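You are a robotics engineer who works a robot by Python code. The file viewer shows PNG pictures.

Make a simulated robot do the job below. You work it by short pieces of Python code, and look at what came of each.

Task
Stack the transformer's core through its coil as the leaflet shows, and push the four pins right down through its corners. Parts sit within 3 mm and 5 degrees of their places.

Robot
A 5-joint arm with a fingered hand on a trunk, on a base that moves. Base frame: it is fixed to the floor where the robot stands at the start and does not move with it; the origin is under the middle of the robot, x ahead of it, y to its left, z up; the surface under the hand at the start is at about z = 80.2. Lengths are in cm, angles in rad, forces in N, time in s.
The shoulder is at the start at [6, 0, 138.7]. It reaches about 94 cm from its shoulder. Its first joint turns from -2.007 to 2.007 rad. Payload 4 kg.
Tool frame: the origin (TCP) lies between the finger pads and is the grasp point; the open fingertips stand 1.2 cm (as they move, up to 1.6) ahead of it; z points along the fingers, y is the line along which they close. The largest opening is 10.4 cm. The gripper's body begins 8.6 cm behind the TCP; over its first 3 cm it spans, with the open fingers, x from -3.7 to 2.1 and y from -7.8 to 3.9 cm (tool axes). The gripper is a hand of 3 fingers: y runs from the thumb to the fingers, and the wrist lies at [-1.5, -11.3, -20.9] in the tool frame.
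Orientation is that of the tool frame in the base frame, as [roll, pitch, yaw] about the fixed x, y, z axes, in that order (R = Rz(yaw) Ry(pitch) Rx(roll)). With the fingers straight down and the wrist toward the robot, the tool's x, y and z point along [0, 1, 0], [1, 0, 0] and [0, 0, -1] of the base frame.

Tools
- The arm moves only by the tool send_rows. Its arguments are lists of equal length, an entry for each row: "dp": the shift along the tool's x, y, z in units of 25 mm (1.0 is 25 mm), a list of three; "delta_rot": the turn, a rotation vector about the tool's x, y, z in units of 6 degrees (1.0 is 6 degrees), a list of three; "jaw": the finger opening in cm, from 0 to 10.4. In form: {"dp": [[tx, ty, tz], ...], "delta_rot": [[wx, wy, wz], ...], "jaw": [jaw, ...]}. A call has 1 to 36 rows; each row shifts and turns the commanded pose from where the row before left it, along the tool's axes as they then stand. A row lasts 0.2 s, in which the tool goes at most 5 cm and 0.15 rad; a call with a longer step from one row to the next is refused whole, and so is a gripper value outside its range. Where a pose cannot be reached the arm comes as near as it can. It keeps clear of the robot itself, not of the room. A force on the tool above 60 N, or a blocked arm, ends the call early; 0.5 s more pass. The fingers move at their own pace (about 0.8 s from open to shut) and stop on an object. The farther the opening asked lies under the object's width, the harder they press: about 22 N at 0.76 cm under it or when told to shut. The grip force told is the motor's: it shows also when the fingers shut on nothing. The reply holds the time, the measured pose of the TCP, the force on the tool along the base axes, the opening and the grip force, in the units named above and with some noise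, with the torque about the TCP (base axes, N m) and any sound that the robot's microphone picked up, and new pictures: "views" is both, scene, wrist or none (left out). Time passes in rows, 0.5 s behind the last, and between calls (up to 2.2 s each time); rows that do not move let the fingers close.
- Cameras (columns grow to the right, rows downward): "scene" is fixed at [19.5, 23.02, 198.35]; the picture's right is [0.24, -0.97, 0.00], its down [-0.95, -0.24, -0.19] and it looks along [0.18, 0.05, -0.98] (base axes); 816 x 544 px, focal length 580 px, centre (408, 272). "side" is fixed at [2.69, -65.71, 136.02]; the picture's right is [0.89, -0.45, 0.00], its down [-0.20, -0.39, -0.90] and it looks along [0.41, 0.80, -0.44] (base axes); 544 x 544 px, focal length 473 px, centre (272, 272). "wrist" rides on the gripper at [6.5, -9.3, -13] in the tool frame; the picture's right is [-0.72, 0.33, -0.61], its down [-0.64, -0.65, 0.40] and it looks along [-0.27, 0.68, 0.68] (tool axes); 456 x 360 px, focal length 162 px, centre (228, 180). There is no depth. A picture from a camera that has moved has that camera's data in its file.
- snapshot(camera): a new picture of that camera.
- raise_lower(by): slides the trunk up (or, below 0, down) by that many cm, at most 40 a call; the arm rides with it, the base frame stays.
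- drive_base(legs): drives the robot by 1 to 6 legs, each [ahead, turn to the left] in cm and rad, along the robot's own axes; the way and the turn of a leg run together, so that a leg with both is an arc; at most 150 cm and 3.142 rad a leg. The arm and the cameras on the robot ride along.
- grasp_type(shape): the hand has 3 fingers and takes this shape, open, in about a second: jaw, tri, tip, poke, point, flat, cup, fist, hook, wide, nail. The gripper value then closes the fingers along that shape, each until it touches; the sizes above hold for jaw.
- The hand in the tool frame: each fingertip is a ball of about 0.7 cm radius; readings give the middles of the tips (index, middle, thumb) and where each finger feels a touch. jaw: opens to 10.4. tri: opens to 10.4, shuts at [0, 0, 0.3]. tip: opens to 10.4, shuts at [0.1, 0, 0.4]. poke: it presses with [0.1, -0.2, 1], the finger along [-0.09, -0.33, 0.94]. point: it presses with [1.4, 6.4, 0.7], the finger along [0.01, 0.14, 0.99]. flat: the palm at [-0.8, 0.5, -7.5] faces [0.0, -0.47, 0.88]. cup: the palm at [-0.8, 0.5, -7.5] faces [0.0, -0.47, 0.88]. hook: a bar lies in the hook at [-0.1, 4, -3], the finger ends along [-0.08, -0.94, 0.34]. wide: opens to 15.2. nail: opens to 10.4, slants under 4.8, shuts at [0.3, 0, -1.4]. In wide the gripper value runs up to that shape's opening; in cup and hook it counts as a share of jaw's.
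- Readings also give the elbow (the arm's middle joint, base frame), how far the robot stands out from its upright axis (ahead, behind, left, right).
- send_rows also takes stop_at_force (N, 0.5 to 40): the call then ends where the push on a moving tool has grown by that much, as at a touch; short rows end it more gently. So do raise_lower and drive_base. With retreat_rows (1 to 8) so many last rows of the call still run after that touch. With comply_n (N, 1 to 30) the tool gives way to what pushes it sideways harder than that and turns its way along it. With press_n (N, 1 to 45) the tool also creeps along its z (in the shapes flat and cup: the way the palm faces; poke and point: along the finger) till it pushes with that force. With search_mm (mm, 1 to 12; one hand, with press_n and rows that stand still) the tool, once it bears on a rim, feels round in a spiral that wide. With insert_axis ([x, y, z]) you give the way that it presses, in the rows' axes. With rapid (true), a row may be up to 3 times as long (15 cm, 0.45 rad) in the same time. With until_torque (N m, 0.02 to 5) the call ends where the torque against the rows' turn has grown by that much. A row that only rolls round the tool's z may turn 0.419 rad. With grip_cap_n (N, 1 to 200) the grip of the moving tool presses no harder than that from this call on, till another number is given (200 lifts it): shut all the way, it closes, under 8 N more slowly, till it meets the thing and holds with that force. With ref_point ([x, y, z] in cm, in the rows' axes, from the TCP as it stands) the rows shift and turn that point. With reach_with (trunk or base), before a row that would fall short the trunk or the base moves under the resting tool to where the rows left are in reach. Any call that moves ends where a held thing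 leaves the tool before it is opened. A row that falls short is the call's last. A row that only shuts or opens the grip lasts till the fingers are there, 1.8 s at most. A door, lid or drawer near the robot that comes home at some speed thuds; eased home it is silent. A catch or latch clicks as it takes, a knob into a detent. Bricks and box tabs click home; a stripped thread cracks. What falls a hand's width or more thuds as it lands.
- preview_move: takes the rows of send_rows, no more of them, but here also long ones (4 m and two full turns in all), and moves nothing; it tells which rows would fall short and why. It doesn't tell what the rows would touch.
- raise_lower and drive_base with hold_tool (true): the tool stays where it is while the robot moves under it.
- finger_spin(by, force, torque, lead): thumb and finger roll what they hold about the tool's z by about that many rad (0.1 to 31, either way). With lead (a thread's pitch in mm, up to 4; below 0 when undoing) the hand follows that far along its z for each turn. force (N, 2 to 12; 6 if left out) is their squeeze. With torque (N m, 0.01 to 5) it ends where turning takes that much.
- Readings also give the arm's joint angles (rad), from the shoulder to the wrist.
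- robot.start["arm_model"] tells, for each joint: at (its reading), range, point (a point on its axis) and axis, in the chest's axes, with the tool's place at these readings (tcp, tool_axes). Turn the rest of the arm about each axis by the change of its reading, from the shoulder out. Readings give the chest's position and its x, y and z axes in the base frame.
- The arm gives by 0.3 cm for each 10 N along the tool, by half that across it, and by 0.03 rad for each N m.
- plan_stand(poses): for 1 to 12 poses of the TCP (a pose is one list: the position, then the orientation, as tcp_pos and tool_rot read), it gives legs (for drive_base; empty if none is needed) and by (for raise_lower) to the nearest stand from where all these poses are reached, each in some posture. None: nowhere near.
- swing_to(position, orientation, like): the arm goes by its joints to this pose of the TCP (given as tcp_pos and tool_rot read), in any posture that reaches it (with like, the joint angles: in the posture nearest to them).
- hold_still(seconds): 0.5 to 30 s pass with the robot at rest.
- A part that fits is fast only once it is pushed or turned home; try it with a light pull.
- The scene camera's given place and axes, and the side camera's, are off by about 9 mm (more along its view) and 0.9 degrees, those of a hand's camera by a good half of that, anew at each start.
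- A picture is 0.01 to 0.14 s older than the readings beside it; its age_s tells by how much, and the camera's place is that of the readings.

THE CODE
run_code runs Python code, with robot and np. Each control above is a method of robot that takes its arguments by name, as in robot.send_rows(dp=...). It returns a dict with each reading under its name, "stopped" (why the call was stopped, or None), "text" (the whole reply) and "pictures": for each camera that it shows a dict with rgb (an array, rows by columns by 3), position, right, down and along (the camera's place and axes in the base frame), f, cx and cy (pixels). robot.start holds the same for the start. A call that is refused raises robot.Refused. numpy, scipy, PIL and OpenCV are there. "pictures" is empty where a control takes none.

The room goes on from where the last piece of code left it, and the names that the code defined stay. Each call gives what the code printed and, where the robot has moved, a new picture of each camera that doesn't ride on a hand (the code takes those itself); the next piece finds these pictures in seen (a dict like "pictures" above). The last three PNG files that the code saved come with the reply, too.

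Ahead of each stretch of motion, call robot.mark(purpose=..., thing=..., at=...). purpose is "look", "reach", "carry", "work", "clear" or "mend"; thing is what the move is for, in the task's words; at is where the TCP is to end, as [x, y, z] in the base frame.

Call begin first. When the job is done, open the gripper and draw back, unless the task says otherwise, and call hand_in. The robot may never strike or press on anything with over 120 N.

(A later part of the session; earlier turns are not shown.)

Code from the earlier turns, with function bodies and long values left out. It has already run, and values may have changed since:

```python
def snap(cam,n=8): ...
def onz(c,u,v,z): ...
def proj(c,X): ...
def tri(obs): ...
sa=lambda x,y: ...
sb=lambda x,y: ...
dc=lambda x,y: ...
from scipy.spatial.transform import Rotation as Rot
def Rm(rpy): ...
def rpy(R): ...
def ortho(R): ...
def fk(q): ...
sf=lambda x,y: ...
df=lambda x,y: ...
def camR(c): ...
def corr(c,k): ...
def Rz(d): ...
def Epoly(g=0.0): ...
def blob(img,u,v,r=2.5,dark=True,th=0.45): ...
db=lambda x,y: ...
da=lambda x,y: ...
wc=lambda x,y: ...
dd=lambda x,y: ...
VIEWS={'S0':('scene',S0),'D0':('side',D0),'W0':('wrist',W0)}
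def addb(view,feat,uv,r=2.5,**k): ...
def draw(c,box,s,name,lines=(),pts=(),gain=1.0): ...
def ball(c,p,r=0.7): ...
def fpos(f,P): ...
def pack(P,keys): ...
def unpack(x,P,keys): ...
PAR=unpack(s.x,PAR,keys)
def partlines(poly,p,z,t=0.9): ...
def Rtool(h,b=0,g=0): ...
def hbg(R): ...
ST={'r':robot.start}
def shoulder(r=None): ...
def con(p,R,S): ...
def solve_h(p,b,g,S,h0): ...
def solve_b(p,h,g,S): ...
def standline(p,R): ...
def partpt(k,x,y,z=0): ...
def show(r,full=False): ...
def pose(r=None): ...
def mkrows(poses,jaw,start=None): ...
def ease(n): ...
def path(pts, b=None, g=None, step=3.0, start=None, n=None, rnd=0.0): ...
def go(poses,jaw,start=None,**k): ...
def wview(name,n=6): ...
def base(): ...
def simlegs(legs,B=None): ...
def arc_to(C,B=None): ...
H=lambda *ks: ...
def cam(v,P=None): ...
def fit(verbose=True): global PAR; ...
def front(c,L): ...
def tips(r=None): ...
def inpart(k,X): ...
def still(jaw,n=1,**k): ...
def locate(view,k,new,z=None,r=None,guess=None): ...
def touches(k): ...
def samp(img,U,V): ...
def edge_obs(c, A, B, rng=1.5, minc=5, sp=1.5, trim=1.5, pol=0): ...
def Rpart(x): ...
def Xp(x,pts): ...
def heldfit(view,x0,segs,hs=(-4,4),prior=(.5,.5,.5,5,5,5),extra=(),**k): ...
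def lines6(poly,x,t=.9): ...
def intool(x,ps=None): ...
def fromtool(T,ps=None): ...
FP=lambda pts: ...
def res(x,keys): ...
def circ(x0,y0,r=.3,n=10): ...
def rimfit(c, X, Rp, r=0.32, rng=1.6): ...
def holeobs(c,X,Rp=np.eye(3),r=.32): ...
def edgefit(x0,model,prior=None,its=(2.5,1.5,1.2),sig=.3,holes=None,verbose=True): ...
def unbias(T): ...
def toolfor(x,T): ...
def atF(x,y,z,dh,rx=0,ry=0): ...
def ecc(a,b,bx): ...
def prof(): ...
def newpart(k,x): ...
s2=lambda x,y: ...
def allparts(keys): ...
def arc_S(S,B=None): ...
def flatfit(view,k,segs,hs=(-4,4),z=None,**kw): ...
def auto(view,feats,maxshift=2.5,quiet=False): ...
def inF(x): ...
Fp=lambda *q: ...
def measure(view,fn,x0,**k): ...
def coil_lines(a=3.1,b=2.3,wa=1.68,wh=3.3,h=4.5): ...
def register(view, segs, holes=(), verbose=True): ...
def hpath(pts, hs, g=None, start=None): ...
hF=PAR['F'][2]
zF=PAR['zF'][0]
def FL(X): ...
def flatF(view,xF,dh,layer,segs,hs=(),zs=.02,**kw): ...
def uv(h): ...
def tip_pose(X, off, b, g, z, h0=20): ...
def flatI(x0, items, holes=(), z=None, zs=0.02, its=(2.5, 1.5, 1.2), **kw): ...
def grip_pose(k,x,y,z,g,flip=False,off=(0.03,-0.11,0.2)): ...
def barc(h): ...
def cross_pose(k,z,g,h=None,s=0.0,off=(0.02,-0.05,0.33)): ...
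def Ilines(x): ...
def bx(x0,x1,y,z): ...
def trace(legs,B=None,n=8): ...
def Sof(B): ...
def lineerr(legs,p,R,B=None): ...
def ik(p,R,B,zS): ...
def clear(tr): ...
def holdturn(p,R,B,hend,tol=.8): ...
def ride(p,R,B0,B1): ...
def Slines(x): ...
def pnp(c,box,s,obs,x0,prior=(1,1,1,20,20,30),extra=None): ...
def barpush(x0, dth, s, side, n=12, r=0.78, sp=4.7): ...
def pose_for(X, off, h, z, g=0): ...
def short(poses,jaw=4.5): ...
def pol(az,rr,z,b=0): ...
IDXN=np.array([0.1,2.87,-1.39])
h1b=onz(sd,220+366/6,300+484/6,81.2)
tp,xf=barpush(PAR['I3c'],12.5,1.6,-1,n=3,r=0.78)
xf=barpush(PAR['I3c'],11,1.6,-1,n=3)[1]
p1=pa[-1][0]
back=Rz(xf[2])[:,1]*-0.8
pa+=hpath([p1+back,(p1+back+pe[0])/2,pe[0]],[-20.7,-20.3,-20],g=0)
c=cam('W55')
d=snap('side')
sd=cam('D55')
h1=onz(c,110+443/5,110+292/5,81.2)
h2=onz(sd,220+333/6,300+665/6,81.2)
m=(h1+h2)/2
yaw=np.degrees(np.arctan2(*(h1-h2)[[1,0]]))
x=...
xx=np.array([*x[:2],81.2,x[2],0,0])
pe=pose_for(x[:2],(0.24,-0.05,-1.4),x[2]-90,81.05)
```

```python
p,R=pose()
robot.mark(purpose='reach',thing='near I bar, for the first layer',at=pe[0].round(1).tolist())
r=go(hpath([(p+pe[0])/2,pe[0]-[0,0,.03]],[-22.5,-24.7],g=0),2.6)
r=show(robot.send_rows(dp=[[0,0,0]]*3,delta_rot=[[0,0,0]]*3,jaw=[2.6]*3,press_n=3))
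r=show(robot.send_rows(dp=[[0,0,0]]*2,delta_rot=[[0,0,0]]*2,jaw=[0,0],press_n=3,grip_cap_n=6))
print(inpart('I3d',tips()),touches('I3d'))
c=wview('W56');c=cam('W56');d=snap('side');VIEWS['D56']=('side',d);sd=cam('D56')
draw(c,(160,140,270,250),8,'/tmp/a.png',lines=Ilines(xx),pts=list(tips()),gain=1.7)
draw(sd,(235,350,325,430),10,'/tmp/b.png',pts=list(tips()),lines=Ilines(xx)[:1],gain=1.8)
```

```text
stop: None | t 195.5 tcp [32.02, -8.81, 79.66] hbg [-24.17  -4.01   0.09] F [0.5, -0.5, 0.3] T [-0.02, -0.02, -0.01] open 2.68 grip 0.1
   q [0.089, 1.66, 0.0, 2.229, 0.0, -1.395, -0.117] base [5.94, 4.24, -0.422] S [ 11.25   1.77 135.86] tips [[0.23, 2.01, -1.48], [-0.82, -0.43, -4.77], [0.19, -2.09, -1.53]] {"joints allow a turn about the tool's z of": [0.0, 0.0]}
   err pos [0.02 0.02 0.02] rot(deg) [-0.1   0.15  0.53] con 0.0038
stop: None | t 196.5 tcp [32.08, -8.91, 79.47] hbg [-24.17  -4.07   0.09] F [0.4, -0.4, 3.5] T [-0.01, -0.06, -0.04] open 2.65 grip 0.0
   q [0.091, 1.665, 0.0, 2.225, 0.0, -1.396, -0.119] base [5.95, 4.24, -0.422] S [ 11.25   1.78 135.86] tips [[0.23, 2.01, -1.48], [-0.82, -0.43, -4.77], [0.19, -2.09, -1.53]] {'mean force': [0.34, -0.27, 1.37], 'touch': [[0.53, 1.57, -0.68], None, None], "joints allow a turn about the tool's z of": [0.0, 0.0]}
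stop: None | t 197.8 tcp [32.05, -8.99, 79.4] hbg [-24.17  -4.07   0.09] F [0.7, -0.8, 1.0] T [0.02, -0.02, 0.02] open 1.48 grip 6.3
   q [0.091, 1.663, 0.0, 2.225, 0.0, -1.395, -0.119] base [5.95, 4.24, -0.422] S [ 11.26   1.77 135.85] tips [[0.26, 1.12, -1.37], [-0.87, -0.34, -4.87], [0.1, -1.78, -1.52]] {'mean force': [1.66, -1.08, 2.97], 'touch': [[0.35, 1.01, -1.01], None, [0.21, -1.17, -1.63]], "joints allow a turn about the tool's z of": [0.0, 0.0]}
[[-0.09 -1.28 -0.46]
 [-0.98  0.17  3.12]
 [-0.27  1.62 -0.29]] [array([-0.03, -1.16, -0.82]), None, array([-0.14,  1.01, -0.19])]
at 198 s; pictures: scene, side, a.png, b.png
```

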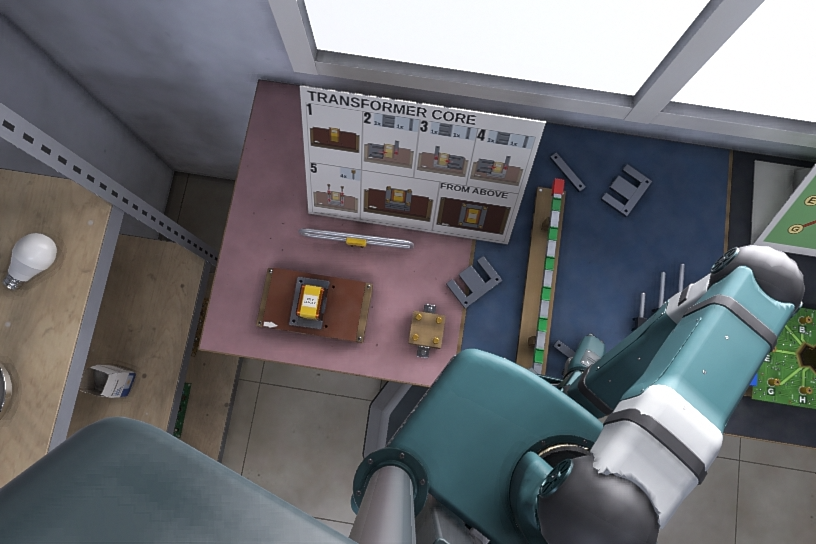

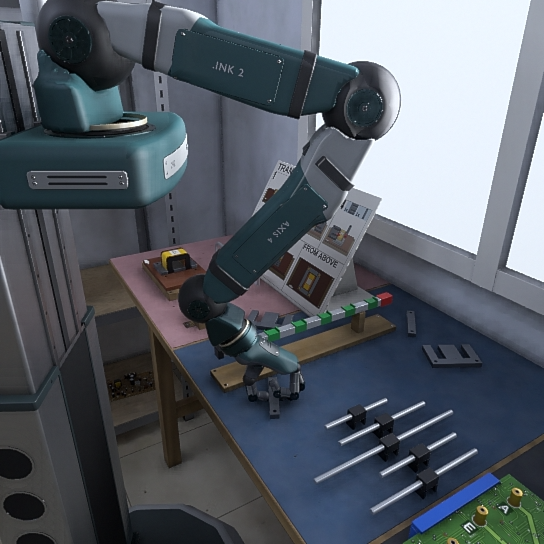

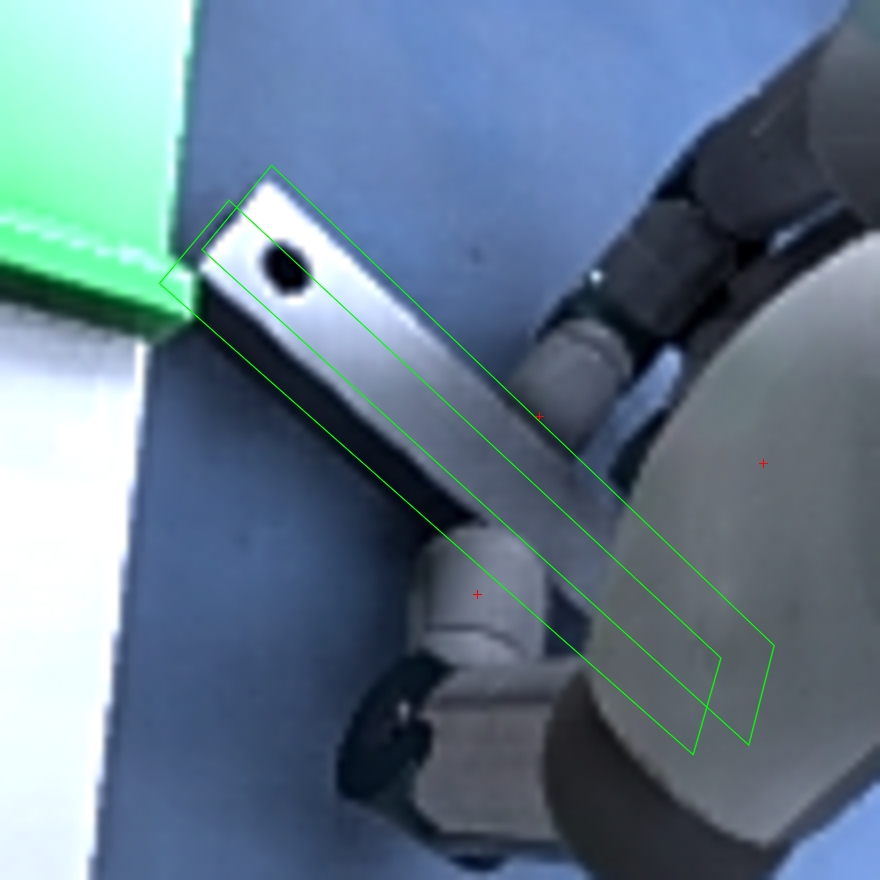

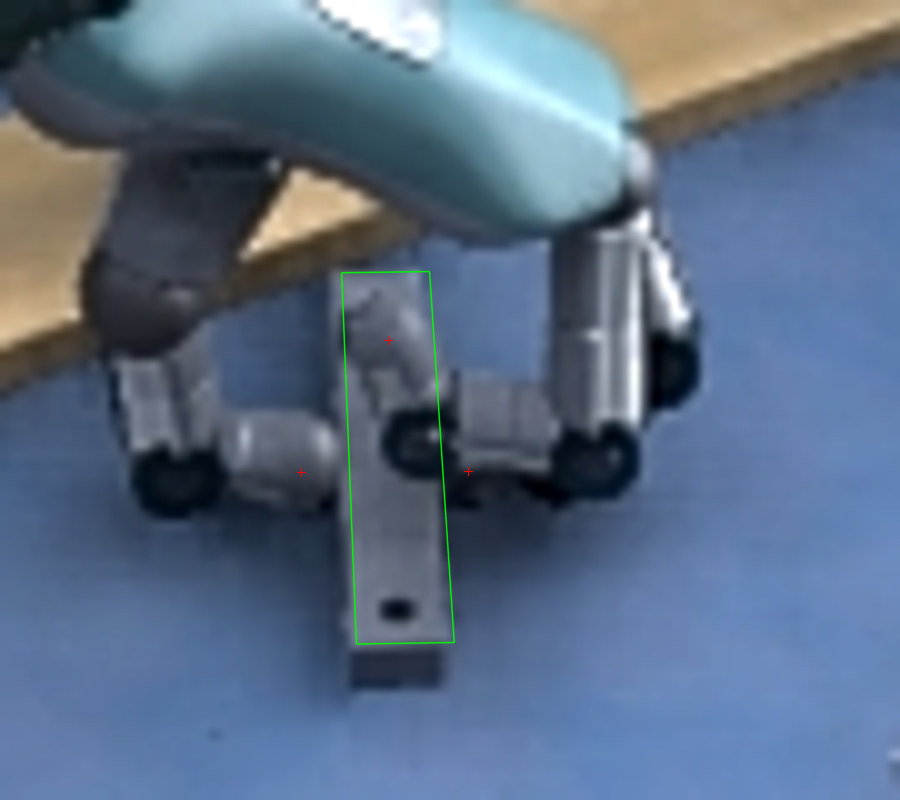

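```python
p,R=pose()
robot.mark(purpose='carry',thing='I bar for the first layer',at=[30.9,37.6,82.5])
r=go([(p+[0,0,dz],R) for dz in (0.4,1.0,1.4)],0)
segR=[((1.5,.8),(4.6,.8)),((1.5,-.8),(4.6,-.8)),((4.8,-.8),(4.8,.8))]
def heldI(w,dv,x0,segs=segR,hw=4,dsegs=(((-4.6,.8),(-2.5,.8)),((-4.6,-.8),(-2.5,-.8))),hd=-4):
    c=cam(w);sd=cam(dv) if dv else None;f=lambda a:tuple(a)+(0,)*(3-len(a))
    m=lambda x:[(c,*Xp(x,[f(a),f(b)])) for a,b in segs]+([(sd,*Xp(x,[f(a),f(b)])) for a,b in dsegs] if dv else [])
    return edgefit(np.array(x0,float),m,np.array([.4,.4,.3,5,5,5]),holes=lambda x:[(c,Xp(x,(hw,0,0))[0])]+([(sd,Xp(x,(hd,0,0))[0])] if dv else []),its=(2,1.5,1.2))
x0=xx+np.r_[-0.18,0.08,0,0,0,0]
TI=intool(x0,VIEWS['W56'][1]['pose'])
c=wview('W57');c=cam('W57');d=snap('side');VIEWS['D57']=('side',d);sd=cam('D57')
x1=heldI('W57','D57',fromtool(TI))
draw(c,(160,140,270,250),8,'/tmp/a.png',lines=Ilines(x1),pts=list(tips()),gain=1.7)
draw(sd,(235,350,325,430),10,'/tmp/b.png',pts=list(tips()),lines=Ilines(x1)[:1],gain=1.8)
def contacts(x):
    p,R=pose();return [None if t is None else (Rpart(x).T@(p+R@np.array(t)-x[:3])).round(2) for t in ST['r'].get('touch',[])]
print(contacts(x1))
```

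```text
stop: None | t 198.9 tcp [31.97, -8.94, 80.77] hbg [-24.17  -4.07   0.09] F [-0.5, -0.2, -1.2] T [0.01, -0.01, -0.02] open 1.13 grip 5.4
   q [0.091, 1.628, 0.0, 2.267, 0.0, -1.401, -0.12] base [5.94, 4.24, -0.422] S [ 11.25   1.77 135.86] tips [[0.44, 1.06, -1.23], [-0.88, -0.28, -5.84], [0.24, -1.53, -1.46]] {'touch': [[0.27, 0.59, -1.16], None, [0.21, -1.0, -1.29]], "joints allow a turn about the tool's z of": [0.0, 0.0]}
   err pos [-0.08  0.05 -0.03] rot(deg) [0. 0. 0.] con 0.0089
fit [32.109, -8.472, 82.475, 63.915, 2.247, 0.275] +- [0.05 0.05 0.08 0.99 1.24 1.33]
 seg res [-0.04, -0.03, 0.02, 0.07, -0.16] [array([0.08, 0.03]), array([ 0.07, -0.05])]
[array([-0.11, -0.68, -0.54]), None, array([-0.21,  0.91, -0.47])]
at 199 s; pictures: scene, side, a.png, b.png
```

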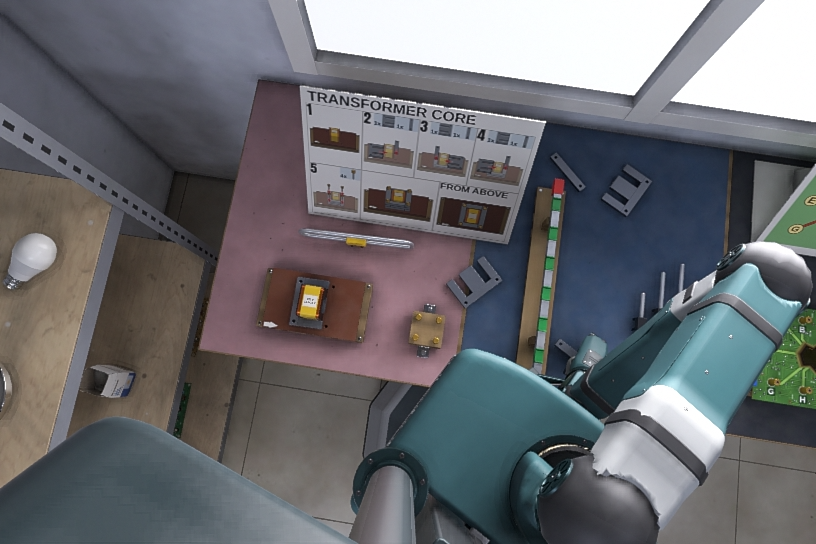

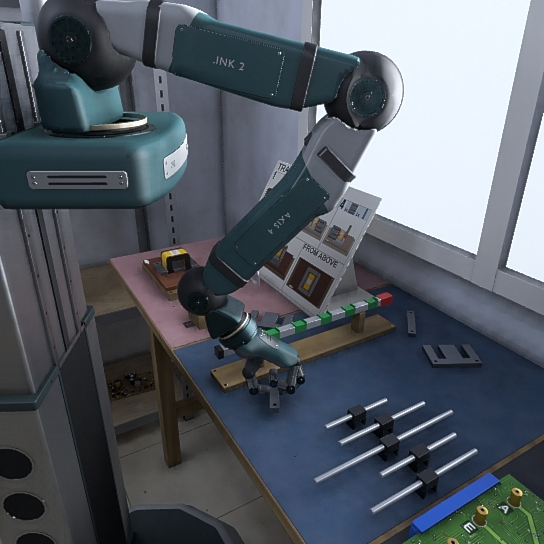

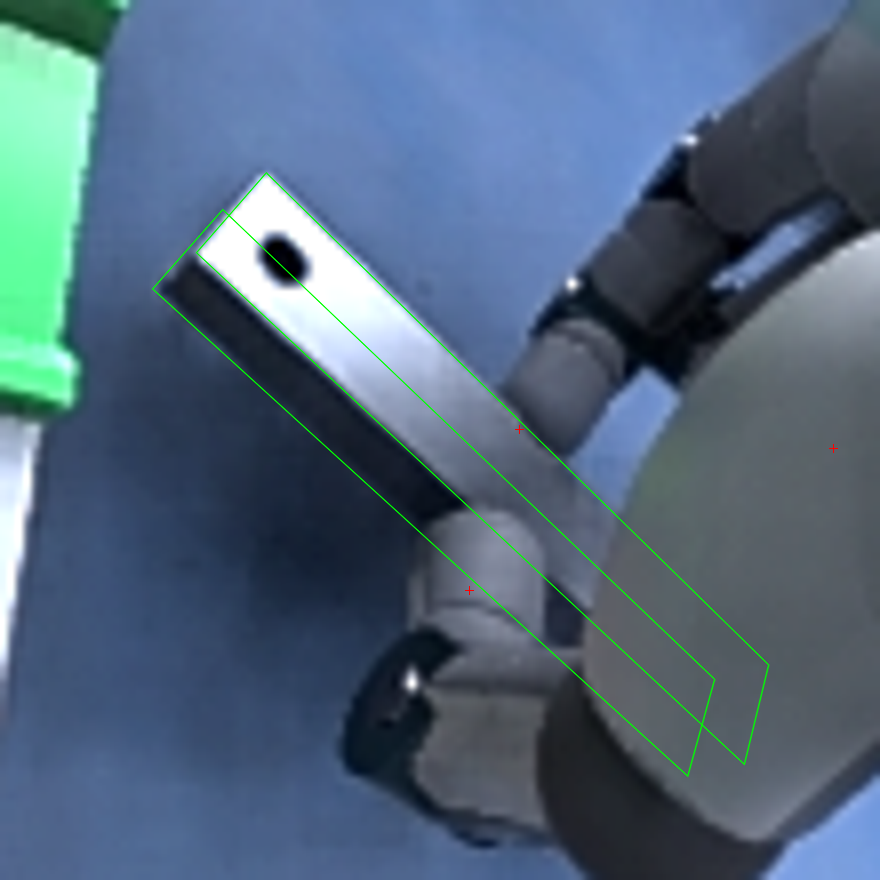

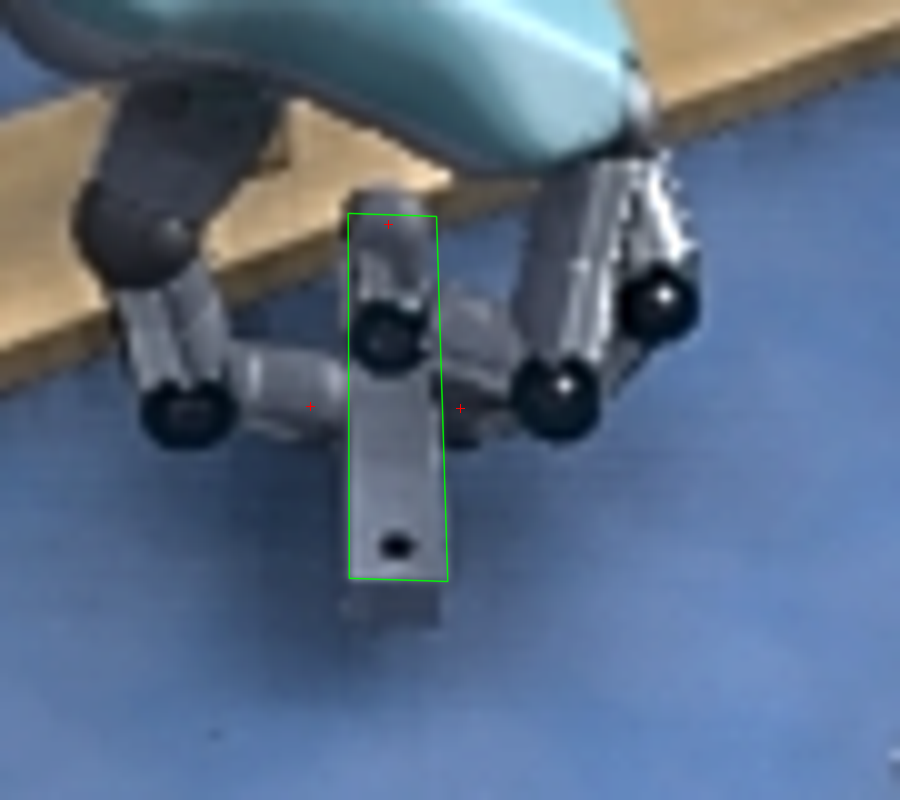

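```python
TI=intool(x1);p,R=pose()
l=arc_S(np.array([22.7,-0.6]));tr=trace([l]);print(l,tr[-1],np.array([ride(p,R,base(),b_)[0] for b_ in tr]).round(1).tolist())
pf,Rf=ride(p,R,base(),tr[-1]);xe=fromtool(TI,(pf,Rf));print(Xp(xe,[(4.8,0,-1),(-4.8,0,-1)]))
```

```text
[11.64  0.22] [ 16.84   0.64 -11.91] [[32.0, -8.9, 80.8], [33.7, -8.8, 80.8], [35.3, -8.6, 80.8], [37.0, -8.4, 80.8], [38.7, -8.1, 80.8], [40.3, -7.8, 80.8], [42.0, -7.4, 80.8], [43.6, -7.0, 80.8], [45.2, -6.6, 80.8]]
[[ 46.37  -1.42  81.45]
 [ 44.12 -10.75  81.5 ]]
at 199 s; pictures: none, as the robot has not moved
```

```python
l=[11.8,0.13];tr=trace([l]);print(tr[-1],Sof(tr[-1]),ride(p,R,base(),tr[-1])[0])
r=show(robot.drive_base(legs=[l]))
c=wview('W58');c=cam('W58');d=snap('side');VIEWS['D58']=('side',d);sd=cam('D58')
x0=fromtool(TI);x1=heldI('W58','D58',x0);print('shift in hand',x1-x0,contacts(x1))
draw(c,(160,140,270,250),8,'/tmp/a.png',lines=Ilines(x1),pts=list(tips()),gain=1.7)
```

```text
[ 16.83   0.09 -16.98] [[22.56 -1.66]] [44.49 -9.61 80.77]
stop: None | t 200.4 tcp [44.69, -9.72, 80.89] hbg [-16.79  -4.24   0.21] F [0.3, 0.1, -0.8] T [-0.03, -0.02, 0.0] open 1.13 grip 5.7
   q [0.091, 1.627, 0.0, 2.269, 0.0, -1.401, -0.12] base [16.97, -0.32, -0.299] S [ 22.67  -1.93 135.99] tips [[0.44, 1.06, -1.23], [-0.93, -0.2, -5.94], [0.24, -1.53, -1.46]] {'touch': [[0.26, 0.63, -1.21], None, [0.18, -1.02, -1.28]]}
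fit [44.616, -9.272, 82.462, 71.534, 2.189, 1.37] +- [0.06 0.04 0.08 1.09 1.22 1.39]
 seg res [0.01, 0.02, 0.06, 0.07, 0.07] [array([0.03, 0.09]), array([-0.06,  0.03])]
shift in hand [-0.16 -0.04 -0.13  0.24 -0.17  0.92] [array([-0.02, -0.85, -0.36]), None, array([-0.15,  0.8 , -0.34])]
at 200 s; pictures: scene, side, a.png
```

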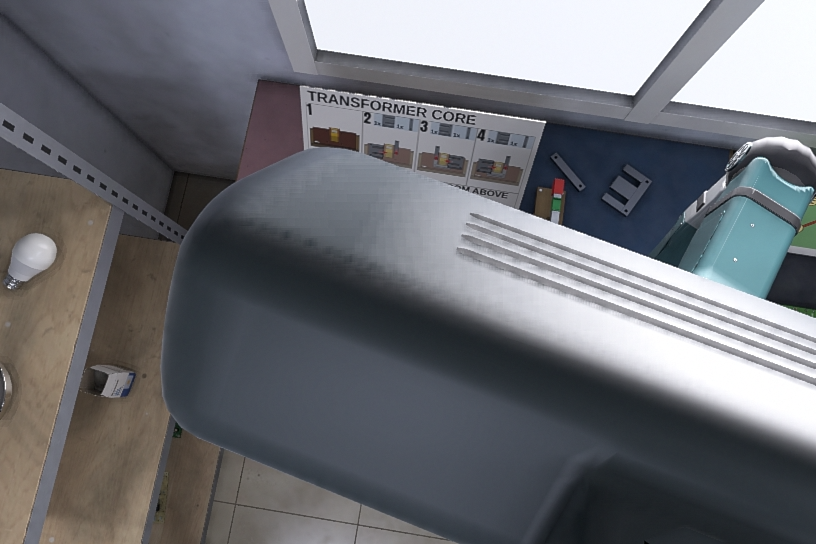

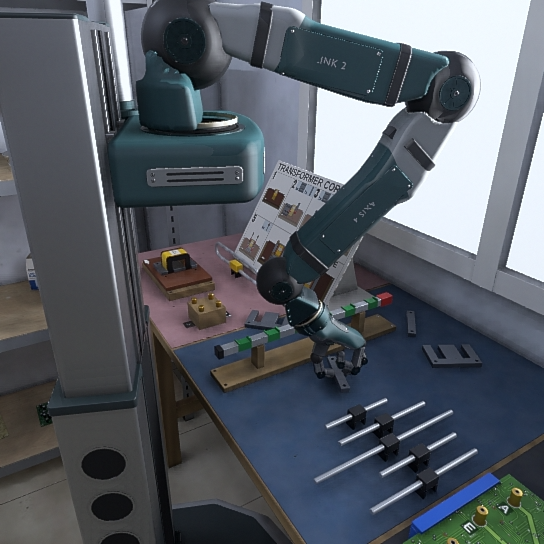

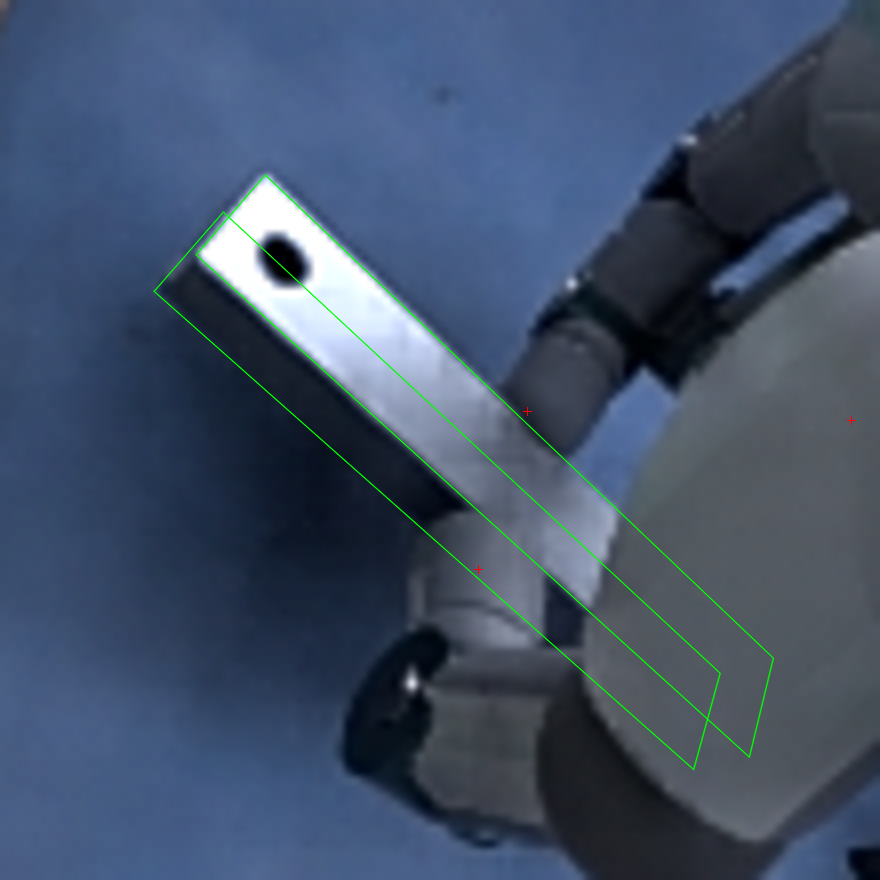

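```python
LA=np.array([52,10,80.2]);LN=np.cross(np.array([49,51.6,80.2])-LA,np.array([67,11,106])-LA);LN/=-np.linalg.norm(LN)*np.sign(LN[0])
HANDN=np.array([[0,5,-1.5],[0,5.8,-4],[-2,4,-3],[2.2,4,-9],[-3.7,4,-9],[5.1,.6,-.7],[-4.6,.6,-.7],[5.1,-1,-.7],[-4.6,-1,-.7],[0,-5,-.6],[8,-9.3,-12]])
def leaf(poses,H=HANDN):
    m=99
    for p,R in poses:
        P=p+H@R.T;k=(P[:,1]>8)&(P[:,1]<55)
        if k.any(): m=min(m,((P[k]-LA)@LN).min())
    return round(m,1)
def steps(pa,start=None):
    q=[start or pose()]+pa
    return len(pa),round(max(np.linalg.norm(a[0]-b[0]) for a,b in zip(q,q[1:])),2),round(max(np.linalg.norm(Rot.from_matrix(a[1].T@b[1]).as_rotvec()) for a,b in zip(q,q[1:])),3)
TI=intool(x1);print(TI[0],Rot.from_matrix(TI[1]).as_euler('xyz',degrees=True))
# the bar's +x end is on the hand's left; on the jig that end points to the robot
def barpose(xF,yF,zc,T,dh=0):
    # feasible tool pose that gives the held bar the jig's yaw, centre of its top face at F(xF,yF,zc)
    X=Fp(xF,yF,zc);S=shoulder();h=hF+90+dh;p=X.copy()
    for i in range(6):
        R=Rtool(h,solve_b(p,h,0,S),0);M=R@T[1];yaw=np.degrees(np.arctan2(M[1,0],M[0,0]))
        h-=(yaw-hF-dh+90)%180-90;p=X-R@T[0]
    return p,R
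print(hF)
pg,Rg=barpose(0,-7.0,1,TI);print(pg,hbg(Rg),inF(fromtool(TI,(pg,Rg))))
pa=path([(47.5,-9,88.8),(50.5,2,89.2),(49,14,88.6),(43.5,26,88),(35,35,86.5),pg+[0.3,-.3,2.6]],b=hbg(Rg)[1],g=0,step=2.3,rnd=6)
print(steps(pa),short(pa,0),leaf(pa));print([q.round(1).tolist() for q,_ in pa])
```

```text
[ 0.29 -0.21 -1.6 ] [-177.89    2.87    1.68]
4.1671134264179575
[31.45 37.9  82.73] [ 95.88 -14.44  -0.  ] [ 0.   -7.    1.   -0.03  1.68 11.56]
(27, np.float64(3.02), np.float64(0.116)) (15, "(row 15: the arm would meet the robot's body; short by 0.6 cm and 0.017 rad; another posture of the arm reache") 3.4
[[45.0, -9.6, 81.8], [45.4, -9.5, 83.0], [46.0, -9.4, 84.4], [46.6, -9.2, 86.1], [47.2, -8.6, 87.6], [47.9, -7.3, 88.5], [48.5, -5.2, 88.9], [49.2, -2.7, 89.0], [49.9, -0.1, 89.1], [50.2, 2.7, 89.1], [50.0, 5.6, 89.0], [49.7, 8.5, 88.9], [49.3, 11.5, 88.7], [48.6, 14.4, 88.6], [47.5, 17.2, 88.4], [46.3, 20.0, 88.3], [45.0, 22.6, 88.2], [43.7, 25.1, 88.0], [42.2, 27.3, 87.8], [40.5, 29.2, 87.5], [38.8, 31.0, 87.2], [37.3, 32.6, 86.9], [35.8, 34.0, 86.6], [34.6, 35.2, 86.3], [33.4, 36.2, 85.9], [32.5, 37.0, 85.6], [31.8, 37.6, 85.3]]
at 200 s; pictures: scene, side
```

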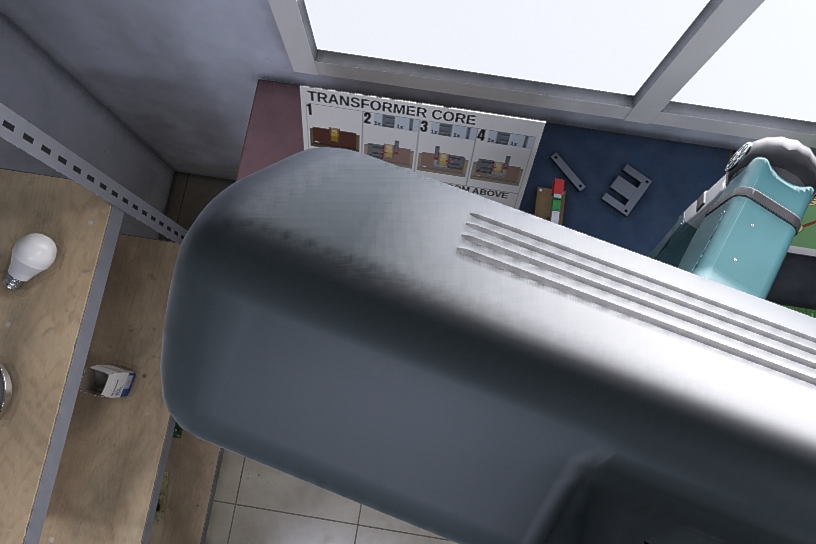

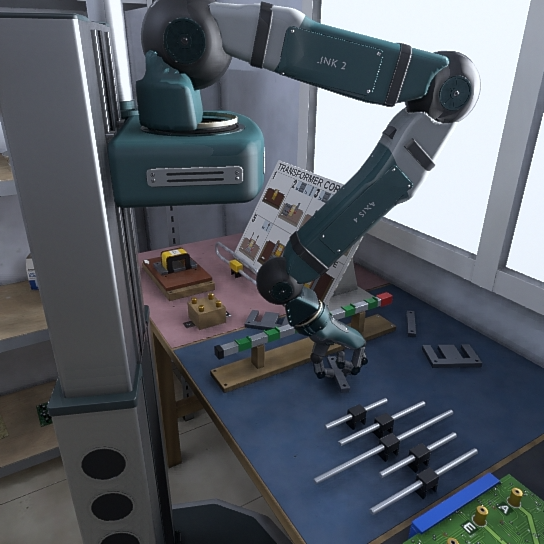

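```python
r=show(robot.raise_lower(by=8));assert r['stopped'] is None and r['grasp_force']>3
pg,Rg=barpose(0,-7.0,1,TI)
pa=path([(49,-3,89.2),(50.5,5,89.2),(49,14,88.6),(43.5,26,88),(35,35,86.8),pg+[0.2,-.2,2.3]],b=hbg(Rg)[1],g=0,step=2.2,rnd=6)
print(steps(pa),short(pa,0),leaf(pa))
assert short(pa,0) is None and leaf(pa)>2.5
r=go(pa,0)
c=wview('W59');c=cam('W59');d=snap('side');VIEWS['D59']=('side',d);sd=cam('D59')
x0=fromtool(TI)
def jiglines():
    L=[np.array([Fp(*q) for q in [(-6,-9.38),(6,-9.38),(6,9.38),(-6,9.38),(-6,-9.38)]])]
    th=np.linspace(0,2*np.pi,20)
    for a in (-4,4):
        for b in (-3.2,3.2): L.append(np.array([Fp(a+.29*np.cos(t),b+.29*np.sin(t)) for t in th]))
    return L
draw(c,(60,60,330,300),4,'/tmp/a.png',lines=Ilines(x0)[:1]+jiglines(),gain=1.5)
draw(sd,(130,220,260,320),8,'/tmp/b.png',lines=Ilines(x0)[:1],gain=1.5)
```

```text
stop: None | t 202.0 tcp [44.64, -9.73, 88.8] hbg [-16.79  -4.24   0.21] F [-0.1, 0.2, -1.2] T [0.01, 0.03, 0.01] open 1.2 grip 6.0
   q [0.093, 1.63, 0.0, 2.265, 0.0, -1.4, -0.12] base [16.96, -0.31, -0.299] S [ 22.47  -1.78 143.81] tips [[0.45, 1.11, -1.36], [-0.93, -0.2, -5.94], [0.24, -1.53, -1.46]] {'touch': [[0.27, 0.6, -1.24], None, [0.23, -1.06, -1.44]]}
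(26, np.float64(2.83), np.float64(0.105)) None 3.2
stop: None | t 207.6 tcp [31.63, 37.68, 85.02] hbg [ 95.58 -14.61   0.03] F [0.1, -0.1, -1.4] T [0.02, 0.01, 0.01] open 1.2 grip 5.7
   q [-1.642, 1.55, 0.0, 1.848, 0.0, -0.942, -0.408] base [16.96, -0.31, -0.299] S [ 22.45  -1.73 143.8 ] tips [[0.45, 1.11, -1.36], [-0.93, -0.2, -5.94], [0.24, -1.53, -1.46]] {'touch': [[0.2, 0.57, -1.17], None, [0.21, -1.0, -1.38]], "joints allow a turn about the tool's z of": [0.0, 0.0]}
   err pos [-0.03 -0.02 -0.01] rot(deg) [-0.04  0.08  0.04] con 0.0021
at 208 s; pictures: scene, side, a.png, b.png
```

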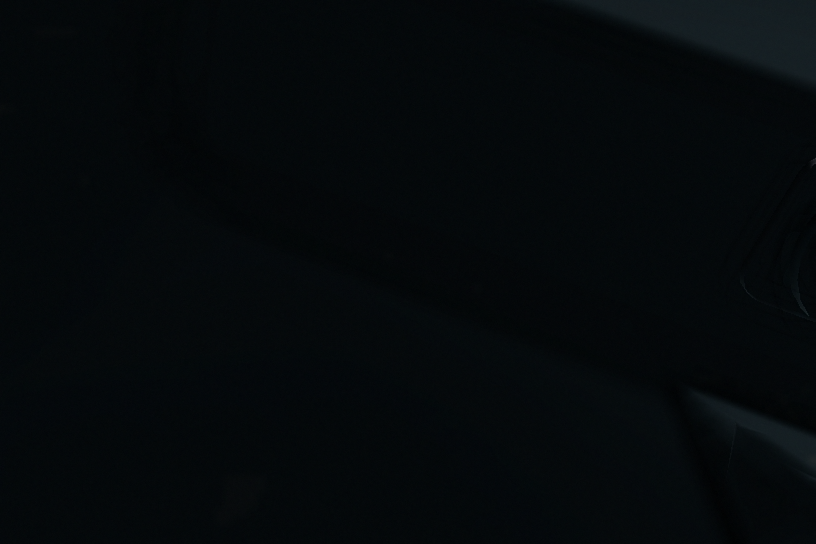

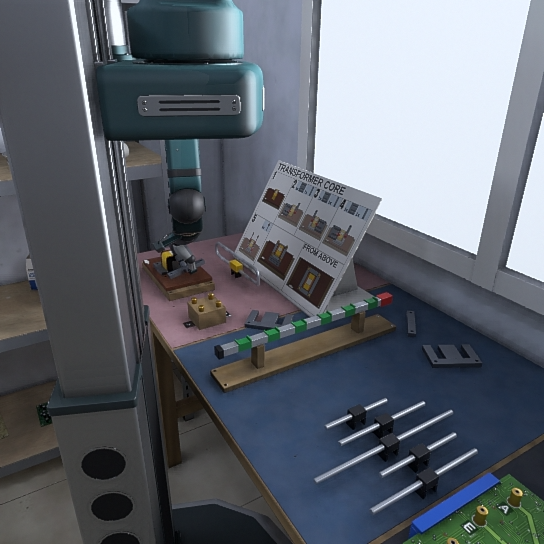

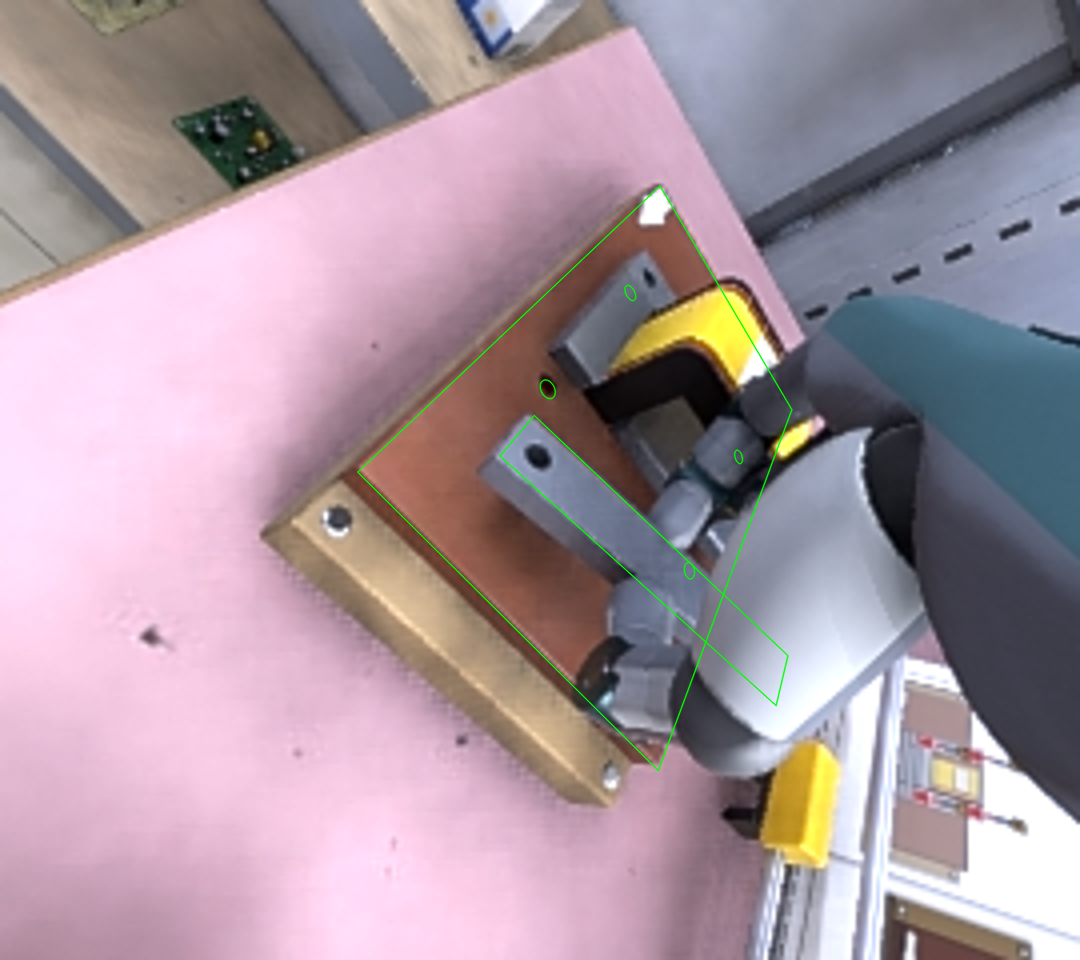

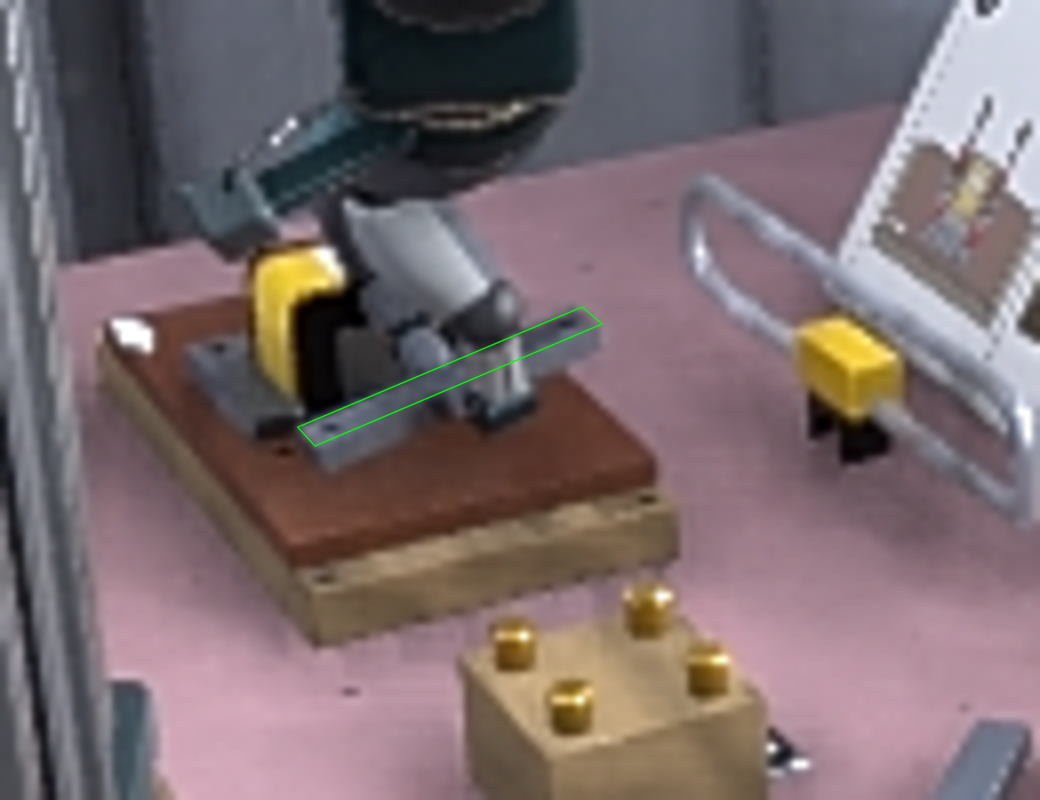

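```python
register('W59',[((-6,-9),(-6,6)),((-5.5,-9.38),(1,-9.38))],holes=[(-4,-3.2)])
c=cam('W59')
x1=heldI('W59',None,fromtool(TI));print(inF(x1),inF(fromtool(TI)))
draw(c,(120,110,270,250),7,'/tmp/a.png',lines=Ilines(x1)+jiglines()+lines6(atF(-0.01,3.2,1,180.6))[:1],gain=1.5)
```

```text
fit [0.019, 0.033, 0.012, -0.344, 0.153, -0.006] +- [0.08 0.09 0.08 0.25 0.27 0.11]
 seg res [0.06, 0.03] [array([-0.59, -0.22])]
fit [30.942, 37.368, 86.561, -173.626, 1.487, 11.268] +- [0.06 0.17 0.2  1.64 1.62 2.13]
 seg res [0.04, 0.04, -0.05] [array([-0.06,  0.03])]
[ 0.12 -7.27  3.36  2.17  1.49 11.27] [ 0.15 -7.23  3.29 -0.32  1.71 11.73]
Traceback (most recent call last):
  File "code105", line 5, in <module>
    draw(c,(120,110,270,250),7,'/tmp/a.png',lines=Ilines(x1)+jiglines()+lines6(atF(-0.01,3.2,1,180.6))[:1],gain=1.5)
                                                                        ~~~~~~^^^^^^^^^^^^^^^^^^^^^^^^
TypeError: lines6() missing 1 required positional argument: 'x'
at 208 s; pictures: none, as the robot has not moved
```

```python
x1=heldI('W59','D59',x1,dsegs=(((2.5,.8),(4.6,.8)),),hd=4);print(inF(x1))
TI2=intool(x1)
pg,Rg=barpose(0.03,-8.0,1,TI2);print(pg,hbg(Rg))
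p,R=pose();h=hbg(Rg)[0]
pts=[p*.5+pg*.5+[0,0,1.0],pg+[0,0,1.7],pg+[0,0,1.2],pg+[0,0,.85],pg+[0,0,.55],pg+[0,0,.3],pg+[0,0,.1],pg+[0,0,-.05],pg+[0,0,-.2]]
robot.mark(purpose='carry',thing='I bar for the first layer',at=pg.round(1).tolist())
r=go(hpath(pts,[(h+hbg(R)[0])/2]+[h]*8,g=0),0,stop_at_force=3)
c=wview('W60');d=snap('side');VIEWS['D60']=('side',d);sd=cam('D60')
register('W60',[((-6,-9),(-6,6)),((-5.5,-9.38),(-2,-9.38))],holes=[(-4,-3.2)]);c=cam('W60')
xx=atF(0,-8,1,180)
draw(c,(120,110,270,250),7,'/tmp/a.png',lines=Ilines(xx)+jiglines(),gain=1.5)
draw(sd,(130,220,260,320),8,'/tmp/b.png',lines=Ilines(xx)[:1],gain=1.5)
```

```text
fit [30.974, 37.466, 86.446, -173.603, 0.71, 11.229] +- [0.04 0.14 0.17 1.58 1.32 2.05]
 seg res [0.01, 0.03, -0.08, 0.21] [array([-0.1, -0. ]), array([0.91, 1.9 ])]
[ 0.16 -7.17  3.25  2.2   0.71 11.23]
[31.53 36.82 82.76] [ 93.36 -13.15  -0.  ]
stop: None | t 209.8 tcp [31.52, 36.82, 82.74] hbg [ 93.54 -13.18  -0.03] F [-0.8, -0.5, -1.7] T [0.0, 0.01, 0.01] open 1.23 grip 5.8
   q [-1.637, 1.618, 0.0, 1.792, 0.0, -0.949, -0.372] base [16.96, -0.32, -0.299] S [ 22.46  -1.76 143.8 ] tips [[0.35, 1.09, -1.39], [-0.93, -0.2, -5.94], [0.46, -1.56, -1.48]] {'touch': [[0.17, 0.48, -1.17], None, [0.16, -1.13, -1.15]], "joints allow a turn about the tool's z of": [0.0, 0.0]}
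   err pos [-0.01  0.    0.18] rot(deg) [ 0.03 -0.03  0.17] con 0.0017
fit [0.034, 0.166, 0.02, 0.003, 0.016, -0.035] +- [0.04 0.03 0.08 0.11 0.11 0.12]
 seg res [0.01, -0.0] [array([-1.18, -0.91])]
at 210 s; pictures: scene, side, a.png, b.png
```

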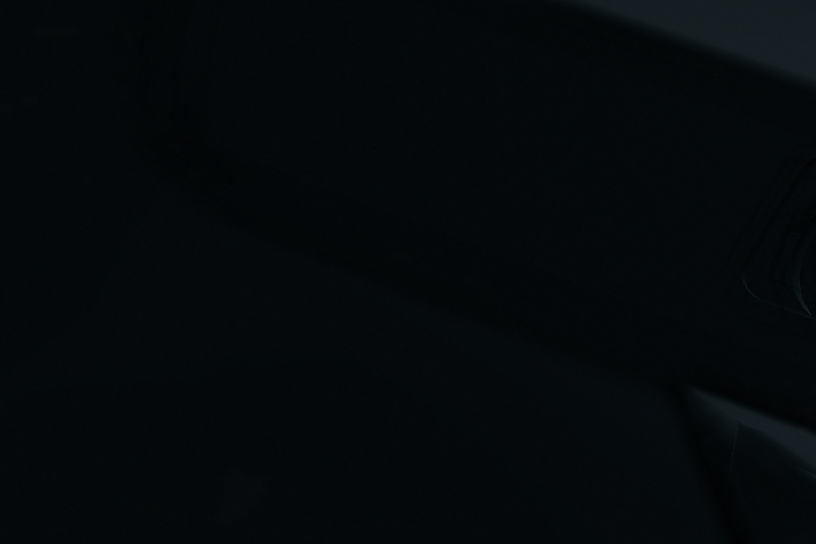

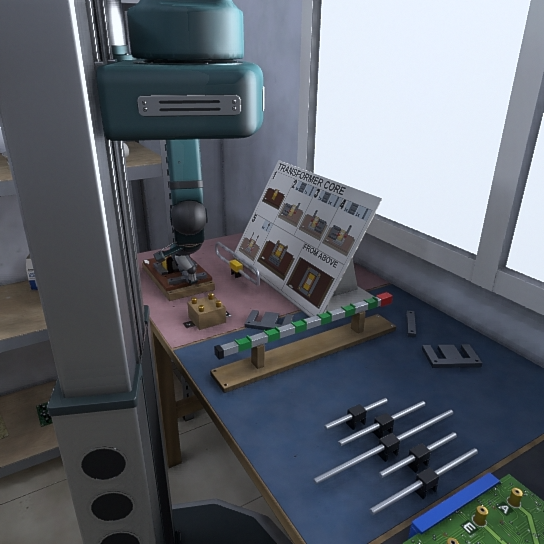

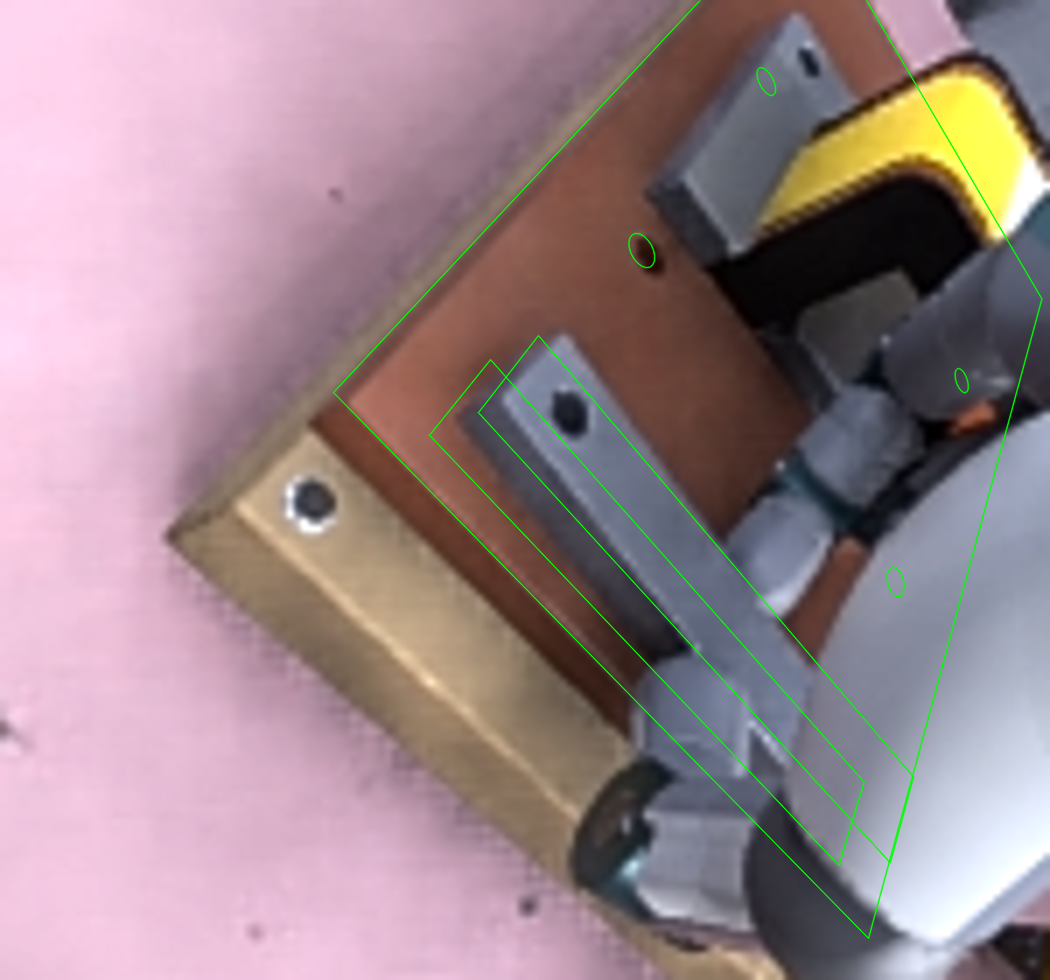

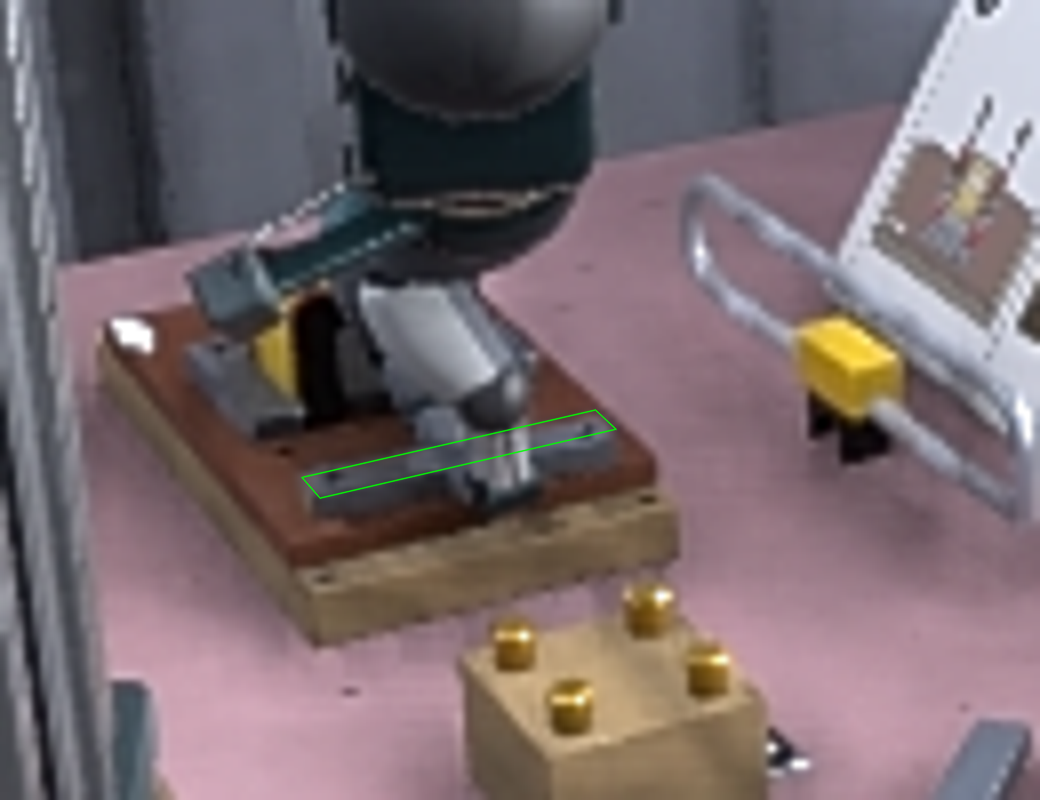

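```python
def holepx(c,X,r=.3):
    return holeobs(c,X,r=r)
def anchor(view,pts):
    # shift this picture's camera sideways so that known holes (F coords, rough pixel or None) fit
    PAR.pop('n'+view,None);c=cam(view);D=[]
    for q,u in pts:
        X=Fp(*q);X0=X if u is None else onz(c,*u,X[2])
        D.append(X-onz(c,*holeobs(c,X0),X[2]))
    D=np.array(D);print('anchor',D[:,:2].round(2).tolist());return D.mean(0)
D=anchor('W60',[((-4,-3.2),(120+649/7,110+257/7))])
c=cam('W60');X=onz(c,120+569/7,110+414/7,zF+1);X=onz(c,*holeobs(c,X),zF+1);print(FL(X),FL(X+D))
sd=cam('D60');print([FL(onz(sd,130+u/8,220+v/8,zF+z)) for u,v,z in ((335,475,1),(583,430,1),(284,451,0),(222,349,1))])
draw(c,(120,110,270,250),7,'/tmp/a.png',lines=Ilines(xx)[:1]+jiglines(),gain=1.5)
```

```text
anchor [[-0.02, -0.19]]
[[-3.96 -7.56  0.99]] [[-4.   -7.75  0.99]]
[array([[-3.87, -7.51,  0.99]]), array([[ 3.89, -8.33,  0.99]]), array([[-4.05, -3.15, -0.01]]), array([[-3.88,  3.08,  0.99]])]
at 210 s; pictures: a.png
```

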